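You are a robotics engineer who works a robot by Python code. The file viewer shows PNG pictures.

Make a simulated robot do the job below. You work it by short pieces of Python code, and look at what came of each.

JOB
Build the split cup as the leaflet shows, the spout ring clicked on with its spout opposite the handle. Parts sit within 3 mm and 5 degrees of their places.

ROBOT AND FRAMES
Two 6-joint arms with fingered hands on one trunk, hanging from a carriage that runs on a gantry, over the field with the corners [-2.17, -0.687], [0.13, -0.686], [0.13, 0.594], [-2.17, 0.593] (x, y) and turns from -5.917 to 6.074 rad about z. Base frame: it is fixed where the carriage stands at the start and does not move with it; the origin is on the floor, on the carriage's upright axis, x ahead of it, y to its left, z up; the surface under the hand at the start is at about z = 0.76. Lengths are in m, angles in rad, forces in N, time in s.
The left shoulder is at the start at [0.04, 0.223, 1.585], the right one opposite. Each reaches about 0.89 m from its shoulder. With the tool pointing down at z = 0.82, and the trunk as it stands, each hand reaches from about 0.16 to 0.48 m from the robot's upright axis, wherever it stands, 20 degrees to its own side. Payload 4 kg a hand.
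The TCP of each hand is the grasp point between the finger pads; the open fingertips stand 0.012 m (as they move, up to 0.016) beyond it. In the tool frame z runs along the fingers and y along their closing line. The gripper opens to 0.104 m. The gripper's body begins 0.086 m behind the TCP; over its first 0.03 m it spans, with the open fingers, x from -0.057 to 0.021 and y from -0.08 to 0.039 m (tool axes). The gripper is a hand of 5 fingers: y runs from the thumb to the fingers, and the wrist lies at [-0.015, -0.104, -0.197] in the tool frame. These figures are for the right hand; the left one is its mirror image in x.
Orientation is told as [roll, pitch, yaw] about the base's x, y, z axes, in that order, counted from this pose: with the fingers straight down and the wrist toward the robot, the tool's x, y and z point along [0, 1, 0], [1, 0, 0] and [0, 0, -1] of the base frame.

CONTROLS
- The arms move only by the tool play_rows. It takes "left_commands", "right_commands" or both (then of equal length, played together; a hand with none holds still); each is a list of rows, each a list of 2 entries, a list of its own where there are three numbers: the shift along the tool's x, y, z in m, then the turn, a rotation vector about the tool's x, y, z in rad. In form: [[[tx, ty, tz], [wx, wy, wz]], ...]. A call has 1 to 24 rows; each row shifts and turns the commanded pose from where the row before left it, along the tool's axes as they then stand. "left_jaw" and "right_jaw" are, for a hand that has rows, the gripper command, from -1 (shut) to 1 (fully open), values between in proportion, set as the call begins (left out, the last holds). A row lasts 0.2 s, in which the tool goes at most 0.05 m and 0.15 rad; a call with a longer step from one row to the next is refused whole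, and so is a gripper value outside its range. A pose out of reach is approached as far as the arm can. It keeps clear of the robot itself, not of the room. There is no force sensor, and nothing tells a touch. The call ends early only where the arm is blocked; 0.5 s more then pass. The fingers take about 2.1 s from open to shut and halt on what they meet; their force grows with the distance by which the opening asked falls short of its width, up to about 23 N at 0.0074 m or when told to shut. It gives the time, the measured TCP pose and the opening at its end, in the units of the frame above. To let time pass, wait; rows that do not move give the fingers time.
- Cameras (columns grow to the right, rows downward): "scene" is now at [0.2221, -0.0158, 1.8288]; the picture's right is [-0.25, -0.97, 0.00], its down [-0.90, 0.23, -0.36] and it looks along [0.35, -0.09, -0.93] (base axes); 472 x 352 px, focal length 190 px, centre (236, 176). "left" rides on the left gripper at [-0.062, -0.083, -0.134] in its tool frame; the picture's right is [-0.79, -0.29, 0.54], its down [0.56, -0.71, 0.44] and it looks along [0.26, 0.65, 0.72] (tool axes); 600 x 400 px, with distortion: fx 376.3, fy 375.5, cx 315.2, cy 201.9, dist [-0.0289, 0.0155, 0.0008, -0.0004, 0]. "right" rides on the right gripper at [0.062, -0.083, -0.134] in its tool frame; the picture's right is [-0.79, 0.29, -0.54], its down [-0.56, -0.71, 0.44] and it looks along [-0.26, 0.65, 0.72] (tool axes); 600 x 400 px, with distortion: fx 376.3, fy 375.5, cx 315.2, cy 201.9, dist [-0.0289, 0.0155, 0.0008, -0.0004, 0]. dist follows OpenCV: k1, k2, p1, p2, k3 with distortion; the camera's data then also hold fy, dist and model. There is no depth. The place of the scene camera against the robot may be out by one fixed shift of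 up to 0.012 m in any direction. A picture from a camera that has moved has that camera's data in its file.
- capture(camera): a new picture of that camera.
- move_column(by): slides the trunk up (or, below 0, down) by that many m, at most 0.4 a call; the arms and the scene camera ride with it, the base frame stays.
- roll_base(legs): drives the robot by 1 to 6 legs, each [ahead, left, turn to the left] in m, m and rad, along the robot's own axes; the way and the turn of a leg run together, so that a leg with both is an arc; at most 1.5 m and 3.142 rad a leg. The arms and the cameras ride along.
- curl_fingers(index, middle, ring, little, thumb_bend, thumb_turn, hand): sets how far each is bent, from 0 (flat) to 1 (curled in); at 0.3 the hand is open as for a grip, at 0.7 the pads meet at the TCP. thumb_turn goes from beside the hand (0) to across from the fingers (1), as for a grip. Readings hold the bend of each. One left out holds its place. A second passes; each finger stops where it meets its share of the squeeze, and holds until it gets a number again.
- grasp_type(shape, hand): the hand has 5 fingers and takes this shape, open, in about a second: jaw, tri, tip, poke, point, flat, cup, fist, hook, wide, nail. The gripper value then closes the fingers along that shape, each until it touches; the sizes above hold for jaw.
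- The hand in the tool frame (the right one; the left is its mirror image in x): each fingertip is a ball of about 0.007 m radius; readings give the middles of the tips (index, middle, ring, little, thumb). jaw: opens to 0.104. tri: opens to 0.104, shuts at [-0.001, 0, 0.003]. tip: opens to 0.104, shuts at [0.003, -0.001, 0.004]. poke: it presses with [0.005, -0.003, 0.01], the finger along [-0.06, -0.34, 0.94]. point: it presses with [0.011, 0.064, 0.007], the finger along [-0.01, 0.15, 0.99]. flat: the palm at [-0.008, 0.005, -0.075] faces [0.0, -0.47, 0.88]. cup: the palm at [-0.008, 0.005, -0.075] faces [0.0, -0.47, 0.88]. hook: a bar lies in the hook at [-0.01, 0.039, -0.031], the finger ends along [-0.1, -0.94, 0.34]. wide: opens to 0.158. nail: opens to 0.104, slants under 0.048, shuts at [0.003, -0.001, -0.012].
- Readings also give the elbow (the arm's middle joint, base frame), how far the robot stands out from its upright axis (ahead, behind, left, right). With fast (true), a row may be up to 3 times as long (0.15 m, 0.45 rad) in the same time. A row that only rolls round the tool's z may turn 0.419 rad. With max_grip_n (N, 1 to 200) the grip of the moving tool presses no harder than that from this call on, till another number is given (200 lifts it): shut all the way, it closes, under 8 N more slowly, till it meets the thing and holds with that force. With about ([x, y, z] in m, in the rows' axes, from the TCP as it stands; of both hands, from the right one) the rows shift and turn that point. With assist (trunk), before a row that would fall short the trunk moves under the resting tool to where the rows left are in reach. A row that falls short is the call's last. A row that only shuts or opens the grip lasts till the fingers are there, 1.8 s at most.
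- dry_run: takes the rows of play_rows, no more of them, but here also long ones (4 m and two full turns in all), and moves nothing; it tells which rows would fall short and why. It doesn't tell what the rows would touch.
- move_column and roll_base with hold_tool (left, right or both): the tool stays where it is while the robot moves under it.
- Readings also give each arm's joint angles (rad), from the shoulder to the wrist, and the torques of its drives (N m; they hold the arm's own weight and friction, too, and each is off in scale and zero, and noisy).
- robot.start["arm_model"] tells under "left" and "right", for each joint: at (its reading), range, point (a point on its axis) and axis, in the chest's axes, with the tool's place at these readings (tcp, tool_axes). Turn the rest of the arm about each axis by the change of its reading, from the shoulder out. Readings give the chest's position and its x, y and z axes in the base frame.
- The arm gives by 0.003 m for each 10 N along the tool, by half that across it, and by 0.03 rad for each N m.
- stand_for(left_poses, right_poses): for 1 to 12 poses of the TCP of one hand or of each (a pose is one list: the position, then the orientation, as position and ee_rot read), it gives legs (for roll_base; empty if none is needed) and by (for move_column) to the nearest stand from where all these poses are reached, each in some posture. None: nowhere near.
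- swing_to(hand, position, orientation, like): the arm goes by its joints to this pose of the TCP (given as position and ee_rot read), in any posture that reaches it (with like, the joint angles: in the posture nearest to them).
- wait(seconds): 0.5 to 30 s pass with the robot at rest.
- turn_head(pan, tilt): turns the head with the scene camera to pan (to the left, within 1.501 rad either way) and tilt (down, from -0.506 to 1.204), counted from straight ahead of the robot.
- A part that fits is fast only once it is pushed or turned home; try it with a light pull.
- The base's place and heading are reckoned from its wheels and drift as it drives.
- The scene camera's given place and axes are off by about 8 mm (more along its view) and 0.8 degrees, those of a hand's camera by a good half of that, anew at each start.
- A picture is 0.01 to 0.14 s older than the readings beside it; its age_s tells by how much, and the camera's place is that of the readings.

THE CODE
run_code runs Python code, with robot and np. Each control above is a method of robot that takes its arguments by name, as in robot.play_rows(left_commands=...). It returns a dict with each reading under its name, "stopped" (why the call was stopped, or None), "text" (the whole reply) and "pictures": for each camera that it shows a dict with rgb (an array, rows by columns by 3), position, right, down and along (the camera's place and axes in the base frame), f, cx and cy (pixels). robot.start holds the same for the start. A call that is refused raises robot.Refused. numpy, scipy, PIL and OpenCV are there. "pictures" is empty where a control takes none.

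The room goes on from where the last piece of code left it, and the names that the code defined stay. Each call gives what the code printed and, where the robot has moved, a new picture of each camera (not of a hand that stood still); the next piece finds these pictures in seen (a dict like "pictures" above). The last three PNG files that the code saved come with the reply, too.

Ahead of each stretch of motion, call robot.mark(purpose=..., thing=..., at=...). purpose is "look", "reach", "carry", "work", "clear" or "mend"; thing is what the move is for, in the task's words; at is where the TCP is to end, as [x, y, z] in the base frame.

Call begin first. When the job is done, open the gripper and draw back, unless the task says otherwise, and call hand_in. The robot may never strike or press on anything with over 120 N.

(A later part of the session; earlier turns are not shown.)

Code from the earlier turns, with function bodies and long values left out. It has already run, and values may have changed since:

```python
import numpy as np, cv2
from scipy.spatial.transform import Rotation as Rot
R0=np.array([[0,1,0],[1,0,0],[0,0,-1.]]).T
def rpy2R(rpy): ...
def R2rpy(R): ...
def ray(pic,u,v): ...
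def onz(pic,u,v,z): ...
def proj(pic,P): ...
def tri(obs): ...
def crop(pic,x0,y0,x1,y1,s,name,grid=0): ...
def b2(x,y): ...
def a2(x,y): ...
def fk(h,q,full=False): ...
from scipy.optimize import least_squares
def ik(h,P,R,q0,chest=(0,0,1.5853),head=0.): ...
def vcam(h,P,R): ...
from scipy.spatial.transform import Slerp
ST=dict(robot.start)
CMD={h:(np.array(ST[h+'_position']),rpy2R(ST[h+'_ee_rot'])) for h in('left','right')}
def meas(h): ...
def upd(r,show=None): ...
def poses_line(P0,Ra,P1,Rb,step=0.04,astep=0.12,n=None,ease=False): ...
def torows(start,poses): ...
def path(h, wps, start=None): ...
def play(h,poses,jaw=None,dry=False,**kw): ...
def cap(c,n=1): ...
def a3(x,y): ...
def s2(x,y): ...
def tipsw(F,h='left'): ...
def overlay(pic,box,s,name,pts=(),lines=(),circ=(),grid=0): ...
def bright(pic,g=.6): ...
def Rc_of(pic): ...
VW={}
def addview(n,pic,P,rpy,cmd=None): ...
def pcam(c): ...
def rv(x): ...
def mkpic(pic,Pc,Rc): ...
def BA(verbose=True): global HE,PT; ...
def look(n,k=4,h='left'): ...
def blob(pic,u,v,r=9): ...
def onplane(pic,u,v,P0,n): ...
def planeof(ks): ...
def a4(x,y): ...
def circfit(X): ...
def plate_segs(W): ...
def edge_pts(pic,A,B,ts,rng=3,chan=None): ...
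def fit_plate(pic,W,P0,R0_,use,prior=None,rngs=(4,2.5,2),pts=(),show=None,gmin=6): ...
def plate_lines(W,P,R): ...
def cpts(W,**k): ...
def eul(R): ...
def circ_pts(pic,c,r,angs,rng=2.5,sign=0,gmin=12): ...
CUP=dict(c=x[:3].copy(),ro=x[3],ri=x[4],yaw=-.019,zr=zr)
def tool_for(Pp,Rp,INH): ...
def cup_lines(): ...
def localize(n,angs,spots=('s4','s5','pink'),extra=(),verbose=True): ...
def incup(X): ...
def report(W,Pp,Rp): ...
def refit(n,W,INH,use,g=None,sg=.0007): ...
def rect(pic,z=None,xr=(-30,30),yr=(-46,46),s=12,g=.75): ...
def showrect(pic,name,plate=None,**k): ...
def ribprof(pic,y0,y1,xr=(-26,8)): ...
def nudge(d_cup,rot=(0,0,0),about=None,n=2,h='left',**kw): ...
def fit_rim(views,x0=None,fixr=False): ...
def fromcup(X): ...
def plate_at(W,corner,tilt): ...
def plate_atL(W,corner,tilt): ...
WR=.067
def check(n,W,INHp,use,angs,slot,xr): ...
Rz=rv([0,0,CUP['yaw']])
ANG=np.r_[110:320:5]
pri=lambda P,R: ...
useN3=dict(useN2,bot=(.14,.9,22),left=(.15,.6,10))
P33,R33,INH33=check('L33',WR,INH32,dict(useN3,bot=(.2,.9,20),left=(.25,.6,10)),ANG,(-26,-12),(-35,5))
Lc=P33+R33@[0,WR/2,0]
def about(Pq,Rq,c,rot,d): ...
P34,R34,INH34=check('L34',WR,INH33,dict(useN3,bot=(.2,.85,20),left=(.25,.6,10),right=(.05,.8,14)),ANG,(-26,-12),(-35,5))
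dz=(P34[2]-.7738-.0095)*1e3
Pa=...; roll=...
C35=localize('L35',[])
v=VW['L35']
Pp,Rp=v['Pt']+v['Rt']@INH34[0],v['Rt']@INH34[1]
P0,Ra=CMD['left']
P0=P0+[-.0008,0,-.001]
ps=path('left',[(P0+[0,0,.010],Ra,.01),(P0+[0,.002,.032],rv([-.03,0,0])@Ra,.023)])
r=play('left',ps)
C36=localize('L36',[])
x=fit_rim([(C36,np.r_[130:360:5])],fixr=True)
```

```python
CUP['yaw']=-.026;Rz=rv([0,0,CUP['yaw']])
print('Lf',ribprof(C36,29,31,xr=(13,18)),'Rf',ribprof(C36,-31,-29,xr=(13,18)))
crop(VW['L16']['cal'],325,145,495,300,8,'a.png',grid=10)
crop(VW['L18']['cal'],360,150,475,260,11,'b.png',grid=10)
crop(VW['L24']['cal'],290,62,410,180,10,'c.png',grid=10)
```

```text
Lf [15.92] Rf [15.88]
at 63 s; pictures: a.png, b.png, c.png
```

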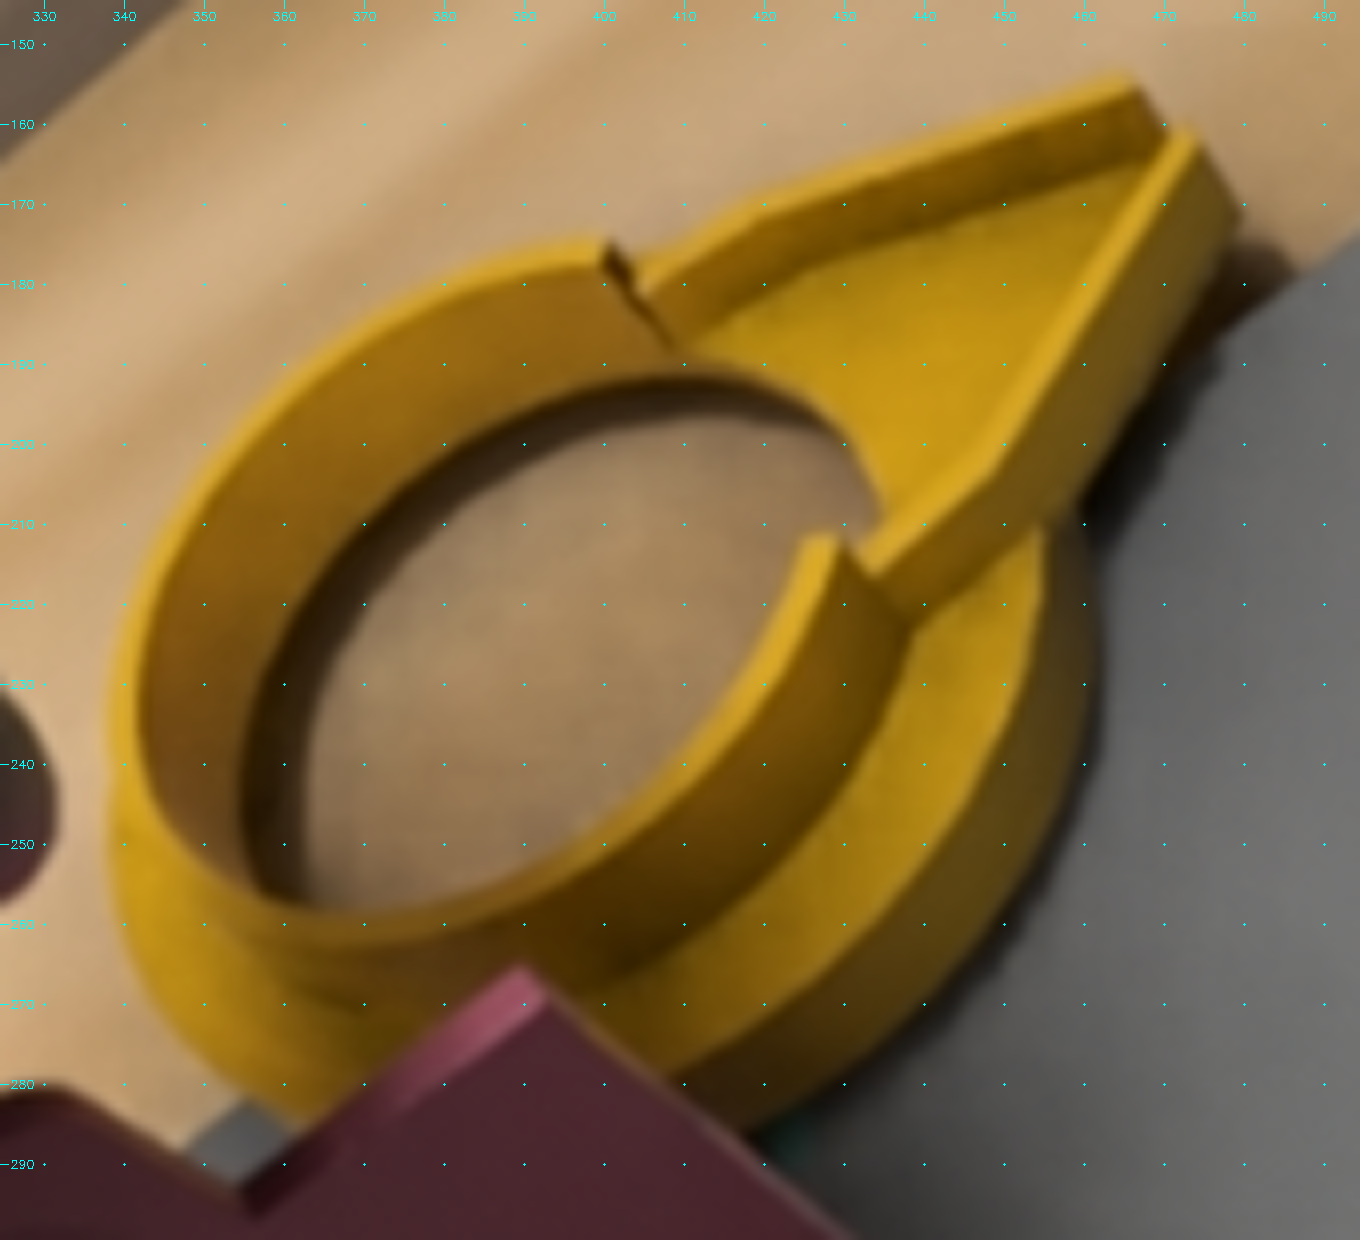

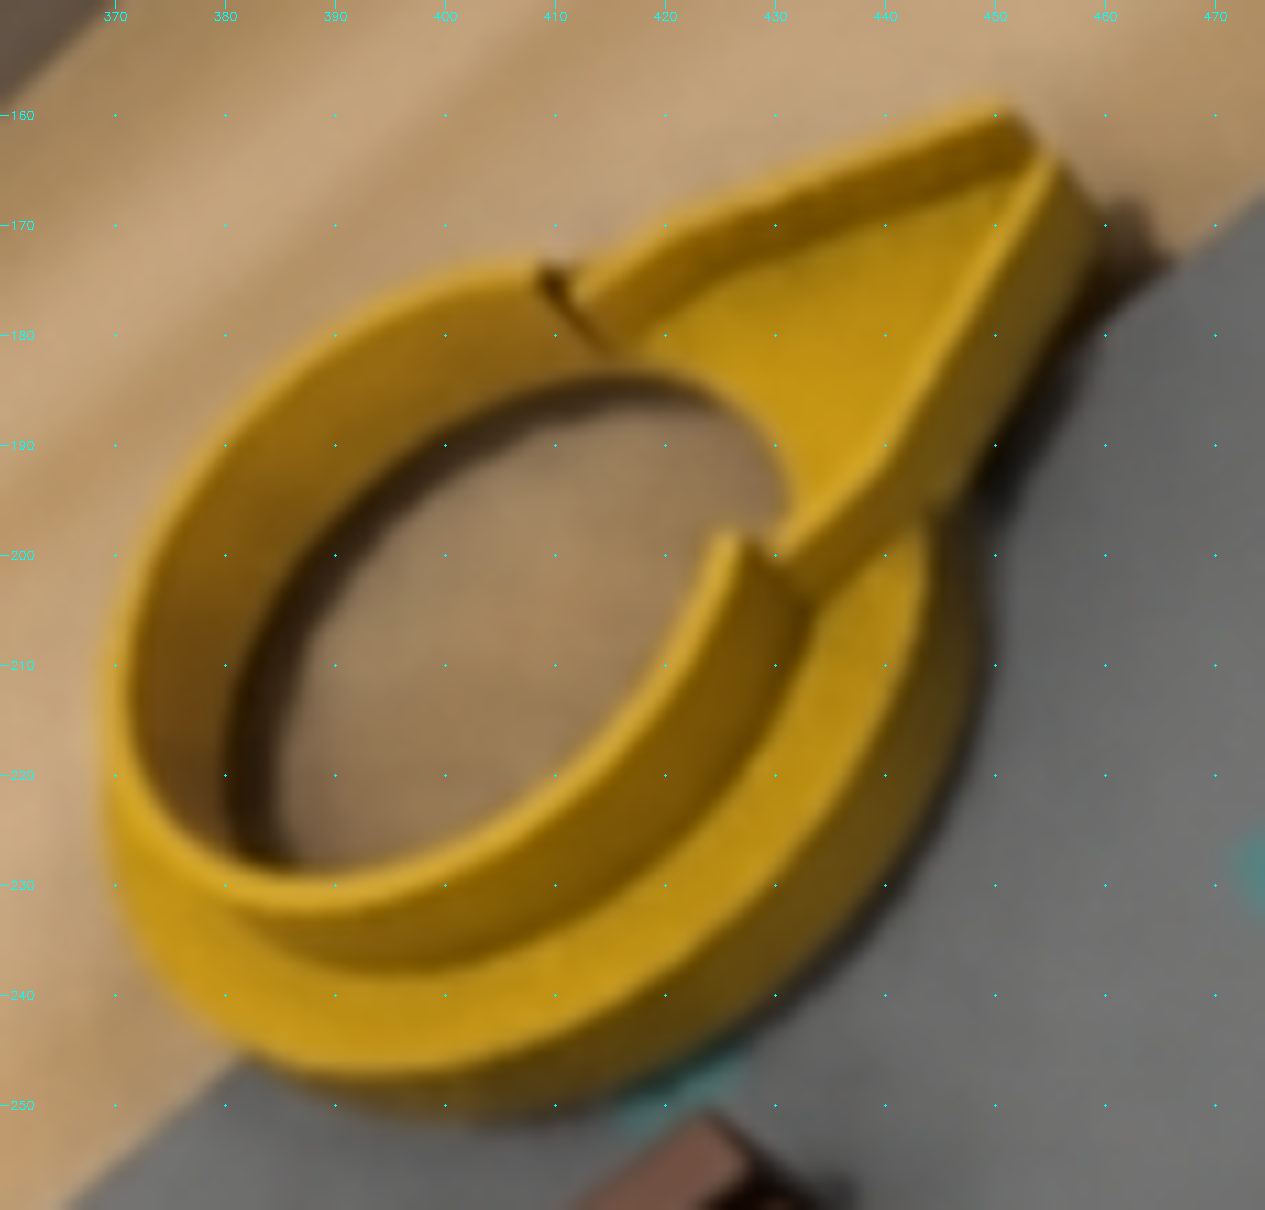

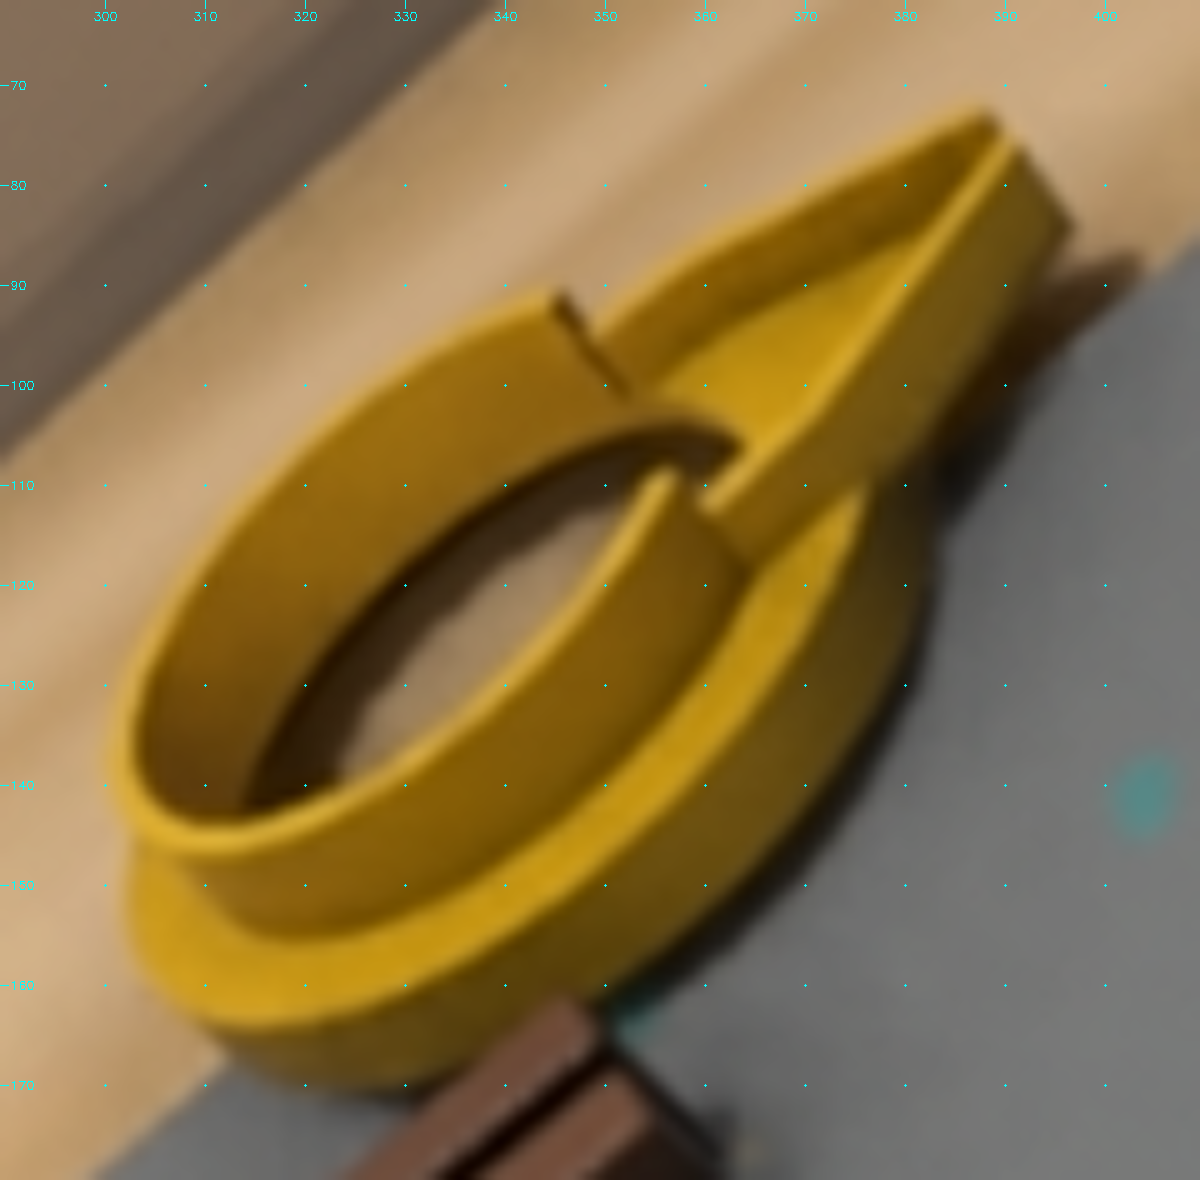

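```python
CR={'L16':(325,145,8),'L18':(360,150,11),'L24':(290,62,10)}
def uc(n,q): x0,y0,s=CR[n];return (x0+q[0]/s-.5,y0+q[1]/s-.5)
RP={'L16':{1:[(590,268),(450,290),(300,390),(190,530),(140,660),(140,760),(200,855),(330,910),(450,903),(600,828),(720,715),(790,590)],
2:[(590,238),(450,262),(290,365),(165,520),(110,680),(330,950),(470,935),(620,855),(760,715),(830,580)],
3:[(905,660),(830,800),(720,910),(620,975)],4:[(1043,560),(1010,710),(910,880),(790,995),(690,1060),(110,850),(150,1000),(260,1090)],
5:[(1103,650),(1060,820),(950,970),(800,1100)],6:[(670,378),(520,410),(380,505),(275,640),(240,790)]},
'L18':{1:[(520,292),(400,315),(260,420),(160,560),(130,690),(180,830),(300,878),(430,845),(580,750),(690,590)],2:[(300,917),(450,880),(610,765),(725,600),(250,390),(130,560)],
3:[(800,660),(700,830),(550,935),(400,975),(300,955)],4:[(925,580),(870,760),(740,920),(550,1035),(380,1075),(200,1015),(110,860)],5:[(990,630),(940,810),(800,985),(650,1085),(480,1128)],6:[(620,372),(470,415),(330,530),(240,680),(228,800)]},
'L24':{1:[(530,315),(400,380),(260,510),(160,660),(135,760),(210,828),(350,790),(500,685),(620,535)],2:[(220,855),(370,810),(520,700),(650,530)],3:[(740,600),(620,770),(450,900),(300,942)],
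4:[(862,520),(760,700),(600,860),(420,985),(260,1025),(130,920)],5:[(930,570),(860,750),(720,910),(400,1097)],6:[(650,420),(500,480),(360,610),(260,760)]}}
AA=np.linspace(0,2*np.pi,241);UC=np.c_[np.cos(AA),np.sin(AA),0*AA]
def circles(g): 
    ri,ro,rf,hc,hf,hu=g;return {1:(ri,hc),2:(ro,hc),3:(ro,hf),4:(rf,hf),5:(rf,0),6:(ri,hu)}
def fproj(pic,X): return pcam((np.atleast_2d(X)-pic['position'])@Rc_of(pic))
def curve_res(pic,C,Rr,r_,h,uvs):
    q=fproj(pic,C+(UC*r_+[0,0,h])@Rr.T);t=np.gradient(q,axis=0);t/=np.linalg.norm(t,axis=1)[:,None];out=[]
    for uv in uvs:
        i=np.argmin(((q-uv)**2).sum(1));d=uv-q[i];out.append(d[0]*t[i,1]-d[1]*t[i,0])
    return out
def f(x):
    Rr=rv([x[3],x[4],0]);cs=circles(x[5:]);r=[]
    for n in RP:
        for k,pts in RP[n].items(): r+=curve_res(VW[n]['cal'],x[:3],Rr,*cs[k],[np.array(uc(n,q)) for q in pts])
    return np.array(r)/.4
s=least_squares(f,[.59,-.018,.769,0,0,.033,.036,.047,.024,.012,.009],x_scale=1e-3,loss='soft_l1');xr_=s.x
print(xr_,np.std(s.fun)*.4);RG=xr_[5:].copy();RC=xr_[:3].copy();RR=rv([xr_[3],xr_[4],0])
KP={'cf':[(597,268),(537,292),(549,305)],'cn':[(838,536),(742,535),(677,472)],'sn':[(1202,140),(1060,160),(1018,143)],'sf':[(1137,90),(1013,115),(990,118)],'snb':[(1243,213),(1103,225),(1075,225)]}
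for k,q in KP.items():
    X,e=tri([(VW[n]['cal'],*uc(n,a)) for n,a in zip(CR,q)]);L=RR.T@(X-RC);print(k,X,L,np.degrees(np.arctan2(L[1],L[0])).round(1),[x.tolist() for x in e])
def ring_lines(C,Rr): return [C+(UC*r_+[0,0,h])@Rr.T for r_,h in circles(RG).values()]
overlay(VW['L16']['cal'],(325,145,495,300),7,'a.png',lines=ring_lines(RC,RR))
```

```text
[ 0.5847 -0.0214  0.7686 -0.0008  0.0072  0.0305  0.0337  0.0446  0.0276  0.0144  0.0067] 1.3655707562037387
cf [ 0.6049 -0.0487  0.7914] [ 0.02   -0.0273  0.0229] -53.7 [[0.6, 0.1], [0.0, -0.4], [-0.4, 0.4]]
cn [ 0.5629 -0.0476  0.7964] [-0.022  -0.0263  0.0276] -129.9 [[0.1, 0.1], [0.2, -0.3], [-0.3, 0.3]]
sn [ 0.576  -0.0908  0.7891] [-0.0088 -0.0694  0.0203] -97.2 [[-0.2, -0.1], [0.1, 0.1], [-0.0, -0.0]]
sf [ 0.5861 -0.0914  0.7861] [ 0.0013 -0.07    0.0174] -88.9 [[0.1, 0.3], [-0.0, -0.2], [-0.1, -0.0]]
snb [ 0.5754 -0.0906  0.7781] [-0.0093 -0.0692  0.0094] -97.6 [[-0.4, 0.5], [0.4, -0.3], [-0.2, -0.0]]
at 63 s; pictures: a.png
```

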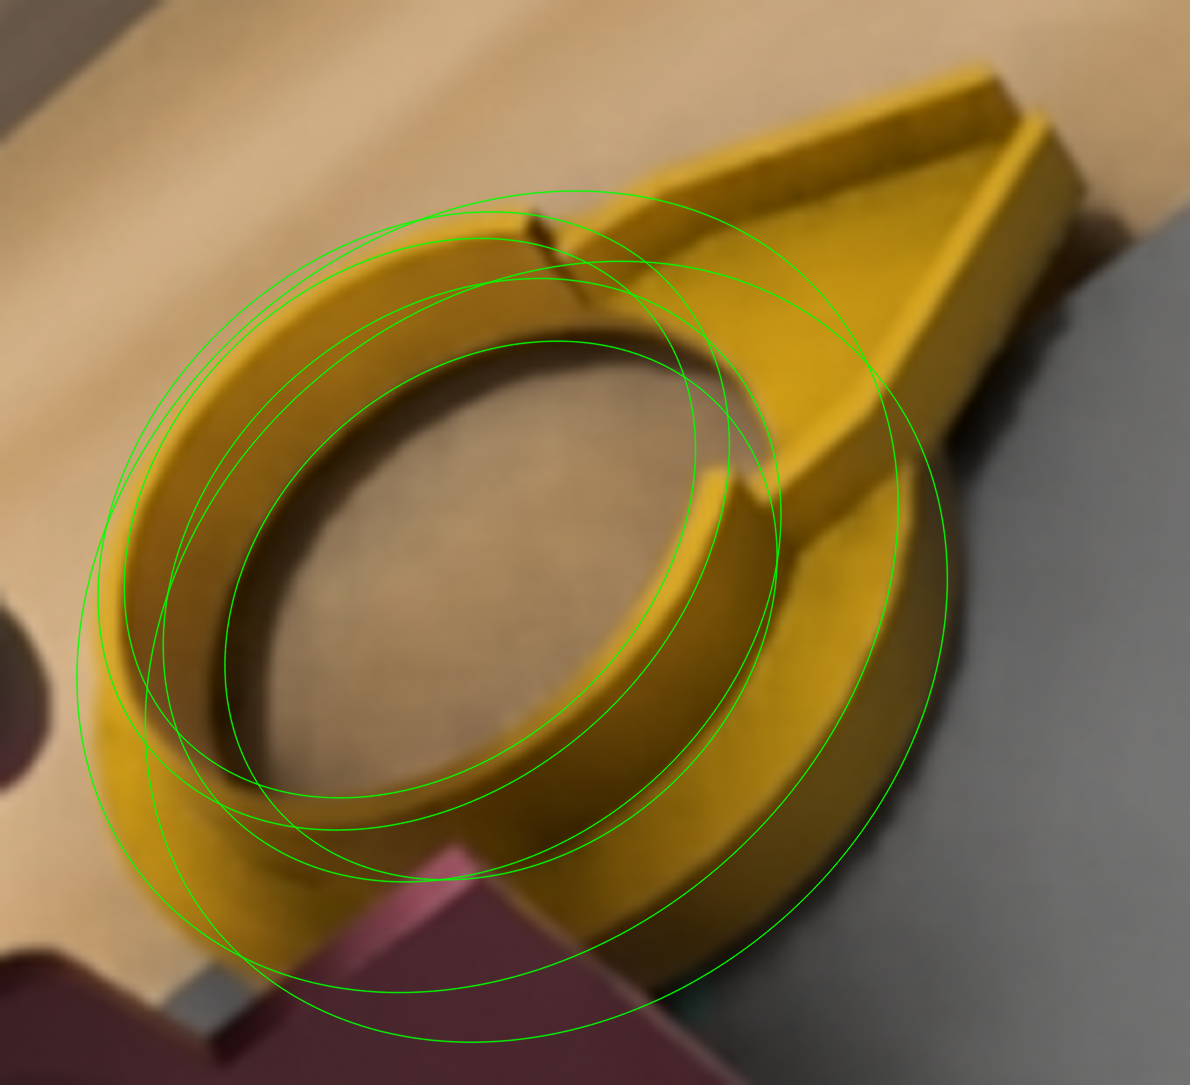

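```python
def f2(x):
    return f(x)
best=None
for t in(.08,.13,.18):
    s=least_squares(f2,[.583,-.021,.768,0,t,.032,.035,.046,.024,.011,.009],x_scale=[1e-3]*3+[2e-2]*2+[1e-3]*6,diff_step=None,max_nfev=200)
    print(s.x,np.std(s.fun)*.4)
    if best is None or s.cost<best.cost: best=s
xr_=best.x;RG=xr_[5:].copy();RC=xr_[:3].copy();RR=rv([xr_[3],xr_[4],0])
KL={}
for k,q in KP.items():
    X,e=tri([(VW[n]['cal'],*uc(n,a)) for n,a in zip(CR,q)]);L=RR.T@(X-RC);KL[k]=L;print(k,X,L,np.degrees(np.arctan2(L[1],L[0])).round(1))
overlay(VW['L16']['cal'],(325,145,495,300),7,'a.png',lines=ring_lines(RC,RR))
overlay(VW['L24']['cal'],(290,62,410,180),8,'b.png',lines=ring_lines(RC,RR))
```

```text
[ 0.5845 -0.0218  0.7671 -0.0039  0.1404  0.033   0.0365  0.0466  0.0256  0.0123  0.0084] 0.4572956184215358
[ 0.5845 -0.0218  0.7671 -0.0039  0.1404  0.033   0.0365  0.0466  0.0256  0.0123  0.0084] 0.4572956183693839
[ 0.5845 -0.0218  0.7671 -0.0039  0.1404  0.033   0.0365  0.0466  0.0256  0.0123  0.0084] 0.4572956184586978
cf [ 0.6049 -0.0487  0.7914] [ 0.0167 -0.027   0.0268] -58.2
cn [ 0.5629 -0.0476  0.7964] [-0.0255 -0.026   0.0259] -134.5
sn [ 0.576  -0.0908  0.7891] [-0.0115 -0.0691  0.0203] -99.5
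sf [ 0.5861 -0.0914  0.7861] [-0.0011 -0.0697  0.0188] -90.9
snb [ 0.5754 -0.0906  0.7781] [-0.0105 -0.0689  0.0094] -98.7
at 63 s; pictures: a.png, b.png
```

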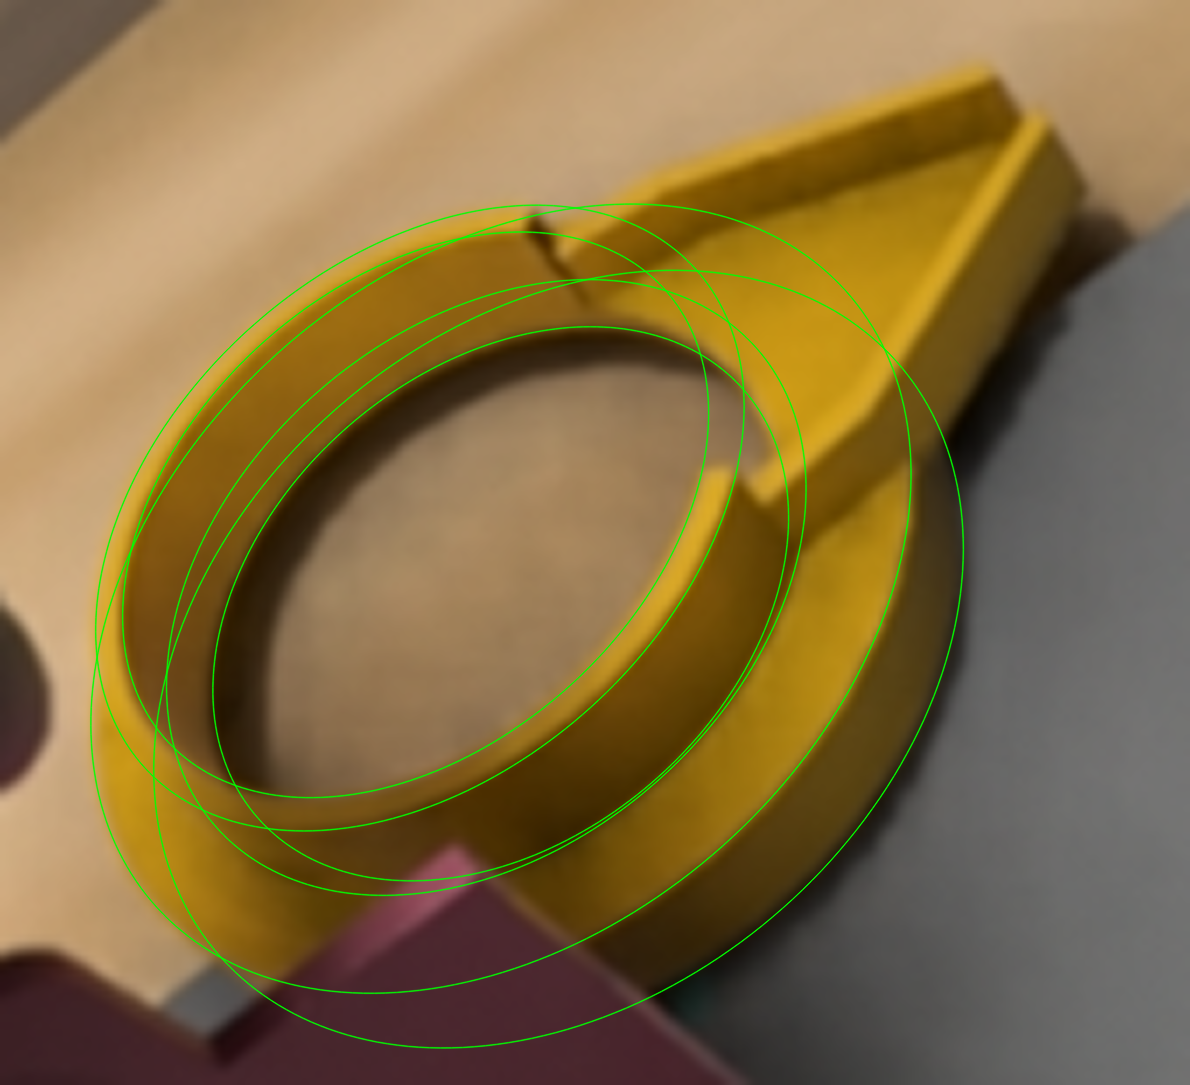

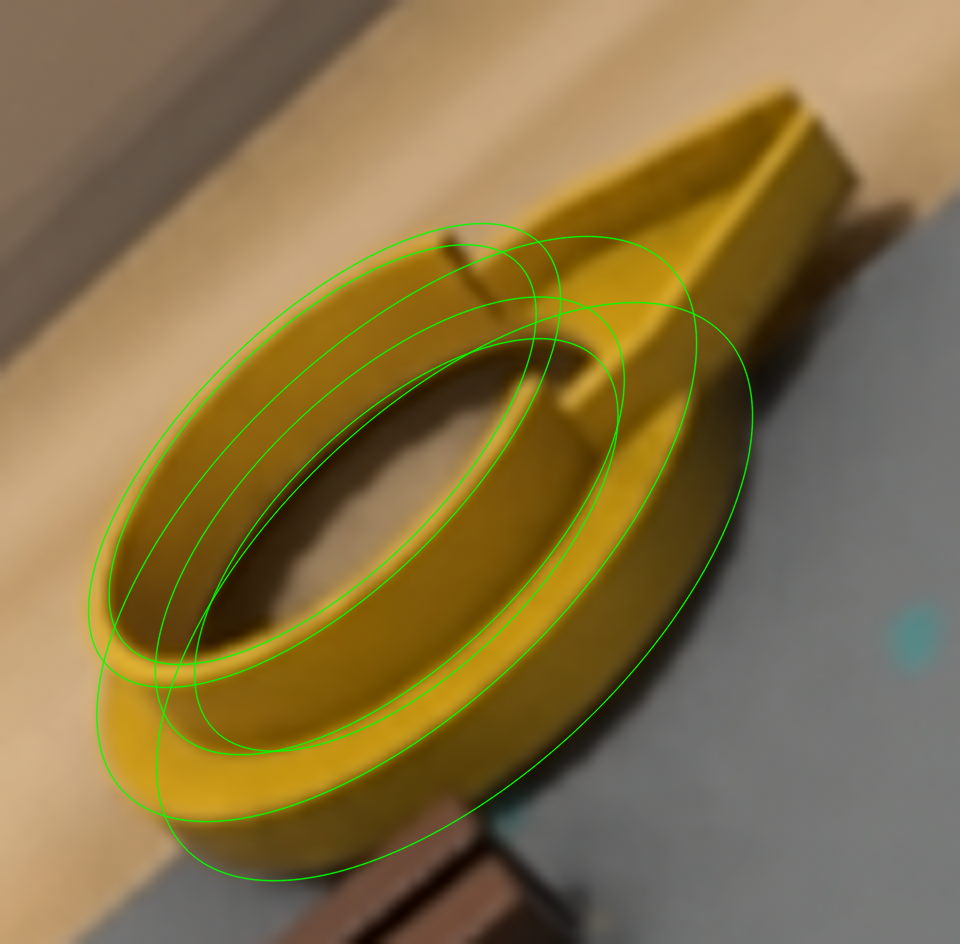

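```python
SP0=np.radians(-94.7)
RRs=RR@rv([0,0,SP0+np.pi/2])      # ring frame: spout along -y
print('stand',onz(VW['L18']['cal'],*uc('L18',(710,1110)),.784),onz(VW['L24']['cal'],*uc('L24',(570,998)),.784))
Rg=RRs@rv([0,0,-.02])@R0
Pg=RC+RRs@[0,0,.0238]-Rg@[.0005,0,0]
print(Pg,R2rpy(Rg),ik('left',Pg,Rg,ST['left_joint angles'],ST['chest position']))
nrm=RRs[:,2]
P0,Ra=CMD['left']
Rm=Slerp([0,1],Rot.from_matrix([Ra,Rg]))
ps=path('left',[([.42,.012,.915],Rm(.3).as_matrix(),.035),([.53,-.01,.89],Rm(.8).as_matrix(),.04),(Pg+nrm*.045+[-.006,0,0],Rg,.04),(Pg+nrm*.02,Rg,.03),(Pg,Rg,.01)])
r=play('left',ps,dry=True)
Rf=Rz@rv([0,0,-.02])@R0
for z in(.925,.872):
    Pf=np.array([CUP['c'][0],CUP['c'][1],z])
    r=play('left',ps+path('left',[(Pg+[0,0,.03],Rg,.05),([.5,.01,.925],Rf,.05),(Pf*[1,1,0]+[0,0,.925],Rf,.05),(Pf,Rf,.06)],start=ps[-1]),dry=True)
```

```text
stand [ 0.5276 -0.0113  0.784 ] [ 0.5312 -0.0112  0.784 ]
[ 0.5878 -0.0222  0.7906] [-0.0183  0.1393 -0.1033] (array([ 0.5237, -0.0888,  0.    ,  0.6547, -0.0387, -0.6757, -0.0474]), np.float64(1.4094075974618498e-11))
every row is in reach
left fingertips at the last pose, as now bent (base frame): [[0.598, -0.03, 0.785], [0.6, -0.013, 0.784], [0.591, 0.005, 0.846], [0.591, 0.021, 0.852], [0.574, -0.02, 0.789]]
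every row is in reach
left fingertips at the last pose, as now bent (base frame): [[0.361, 0.014, 0.92], [0.362, 0.031, 0.92], [0.343, 0.048, 0.98], [0.342, 0.064, 0.986], [0.336, 0.022, 0.921]]
every row is in reach
left fingertips at the last pose, as now bent (base frame): [[0.361, 0.013, 0.867], [0.362, 0.03, 0.867], [0.343, 0.047, 0.927], [0.342, 0.064, 0.933], [0.336, 0.022, 0.868]]
at 63 s; pictures: scene
```

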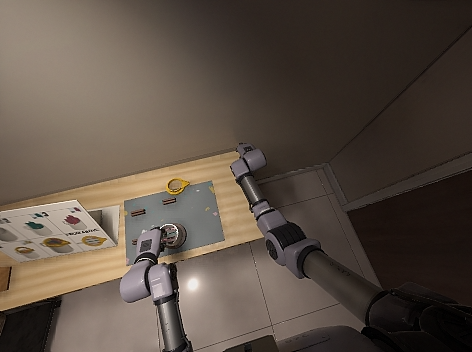

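```python
robot.mark(purpose='reach',thing='spout ring',at=list(Pg))
Pg2=Pg+nrm*.0015
ps=path('left',[([.42,.012,.915],Rm(.3).as_matrix(),.03),([.53,-.01,.885],Rm(.8).as_matrix(),.04),(Pg+nrm*.045+[-.006,0,0],Rg,.04),(Pg+nrm*.02,Rg,.03),(Pg2,Rg,.01)])
r=play('left',ps,jaw=.7)
look('L37');C37=localize('L37',[],spots=('s5',));v=VW['L37']
print(ST['left_fingertips'])
tw=v['Pt']+np.array(ST['left_fingertips'])@v['Rt'].T
print('tips in ring frame',((tw[[0,1,4]]-RC)@RRs*1e3).round(1))
overlay(bright(C37,.8),(210,150,510,400),4.5,'a.png',lines=ring_lines(RC,RR),circ=[(t,.007) for t in tw[[0,1,4]]],grid=10)
```

```text
left t 65.5 pos [0.5876, -0.0223, 0.791] rot [-0.02, 0.142, -0.102] w 0.0887 q [0.525, -0.094, 0.0, 0.653, -0.04, -0.679, -0.051] tau [15.31, -2.14, -0.66, 7.77, -0.96, 0.66, -0.1] chest [-0.0004, -0.2273, 1.4296]
cmd-meas mm [0.4 0.1 1.1] rot [ 0.0014 -0.0028 -0.0015]
loc L37 d [-0.0001  0.0005  0.0005  0.0001 -0.0001 -0.0001] nE 0 rms 0.41 spots [[-0.0, 0.0]] cmd-true mm [ 0.52 -0.35  0.65] [ 0.0014 -0.0028 -0.0014]
[[-0.0099, 0.0509, 0.0038], [0.0101, 0.0508, 0.0048], [0.0256, -0.0068, -0.0563], [0.0414, -0.009, -0.0623], [0.0001, -0.0531, 0.0021]]
tips in ring frame [[ 50.2 -11.   20.7]
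 [ 50.5   9.   19.6]
 [-53.6   0.9  22.6]]
at 65 s; pictures: scene, left, a.png
```

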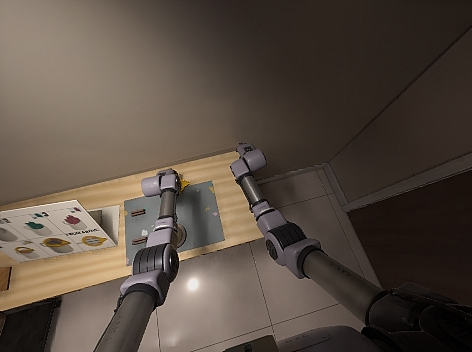

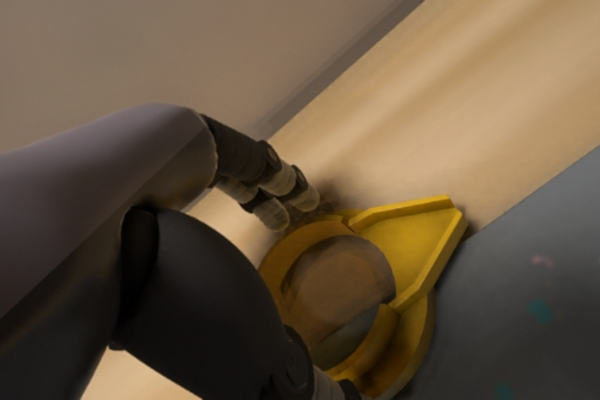

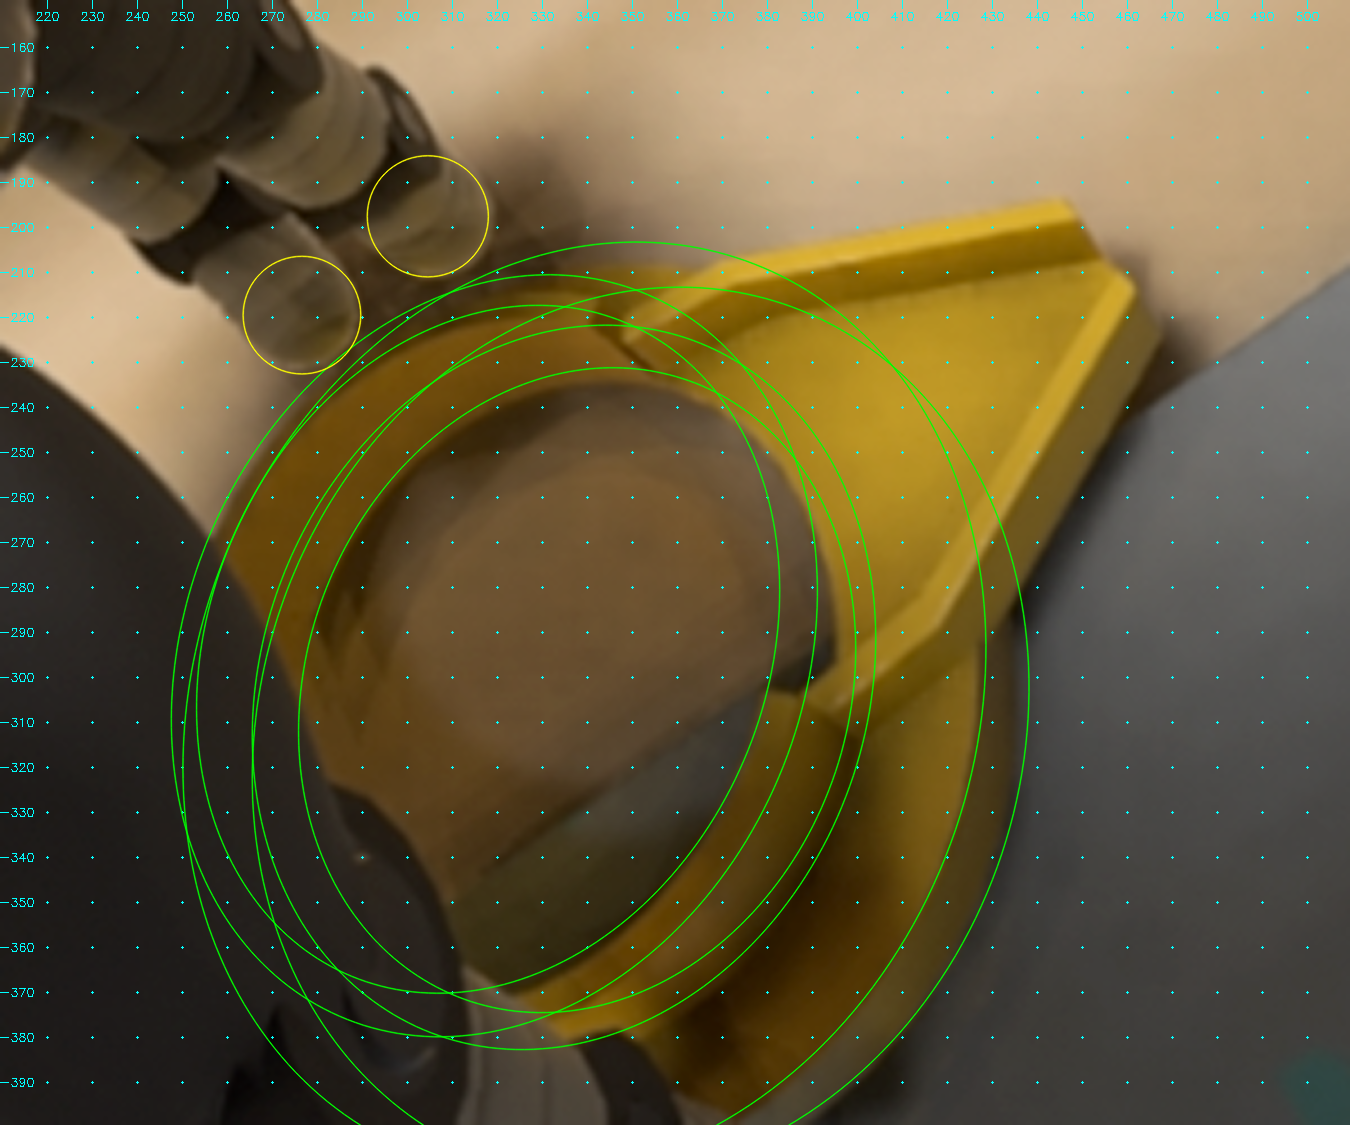

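```python
P0,Ra=CMD['left']
P1=P0+RRs@[.001,0,-.001];R1=rv([0,-.022,0])@Ra
robot.mark(purpose='reach',thing='spout ring',at=list(P1))
r=play('left',[(P1,R1)])
r=play('left',[(P1,R1)],jaw=-1,max_grip_n=15)
look('L38');C38=localize('L38',[],spots=('s5',));v=VW['L38']
print(ST['left_fingertips'],ST['left_bend'])
tw=v['Pt']+np.array(ST['left_fingertips'])@v['Rt'].T
print('tips in ring frame',((tw[[0,1,4]]-RC)@RRs*1e3).round(1))
overlay(bright(C38,.7),(230,170,490,400),5,'a.png',lines=ring_lines(RC,RR),circ=[(t,.007) for t in tw[[0,1,4]]])
crop(bright(C38,.65),250,180,480,400,6,'b.png',grid=10)
```

```text
left t 66.0 pos [0.5882, -0.0214, 0.7911] rot [-0.015, 0.12, -0.103] w 0.0887 q [0.51, -0.094, 0.0, 0.668, -0.045, -0.654, -0.051] tau [15.1, -2.25, -0.47, 7.93, -0.96, 0.74, -0.09] chest [-0.0006, -0.2273, 1.4296]
cmd-meas mm [ 0.7 -0.8 -0.1] rot [-0.0012 -0.0025  0.0001]
left t 67.3 pos [0.5886, -0.0217, 0.7913] rot [-0.015, 0.118, -0.103] w 0.0724 q [0.51, -0.094, 0.0, 0.67, -0.045, -0.654, -0.051] tau [15.5, -1.7, -0.51, 7.72, -0.91, 0.61, -0.13] chest [-0.0004, -0.2273, 1.4296]
cmd-meas mm [ 0.3 -0.5 -0.3] rot [-0.001  -0.0005  0.0001]
loc L38 d [ 0.      0.0012 -0.0003  0.0002 -0.0001 -0.0001] nE 0 rms 0.66 spots [[-0.1, 0.0]] cmd-true mm [ 0.24 -1.77 -0.05] [-0.0013 -0.0003  0.0002]
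[[-0.0086, 0.0404, 0.004], [0.0098, 0.042, 0.0031], [0.0256, -0.0068, -0.0563], [0.0414, -0.009, -0.0623], [-0.0001, -0.0429, 0.0042]] [0.44, 0.43, 0.95, 0.96, 0.41, 0.99]
tips in ring frame [[ 40.9  -8.2  21.2]
 [ 42.8  10.2  22.2]
 [-42.2   2.   19.2]]
at 67 s; pictures: scene, left, a.png, b.png
```

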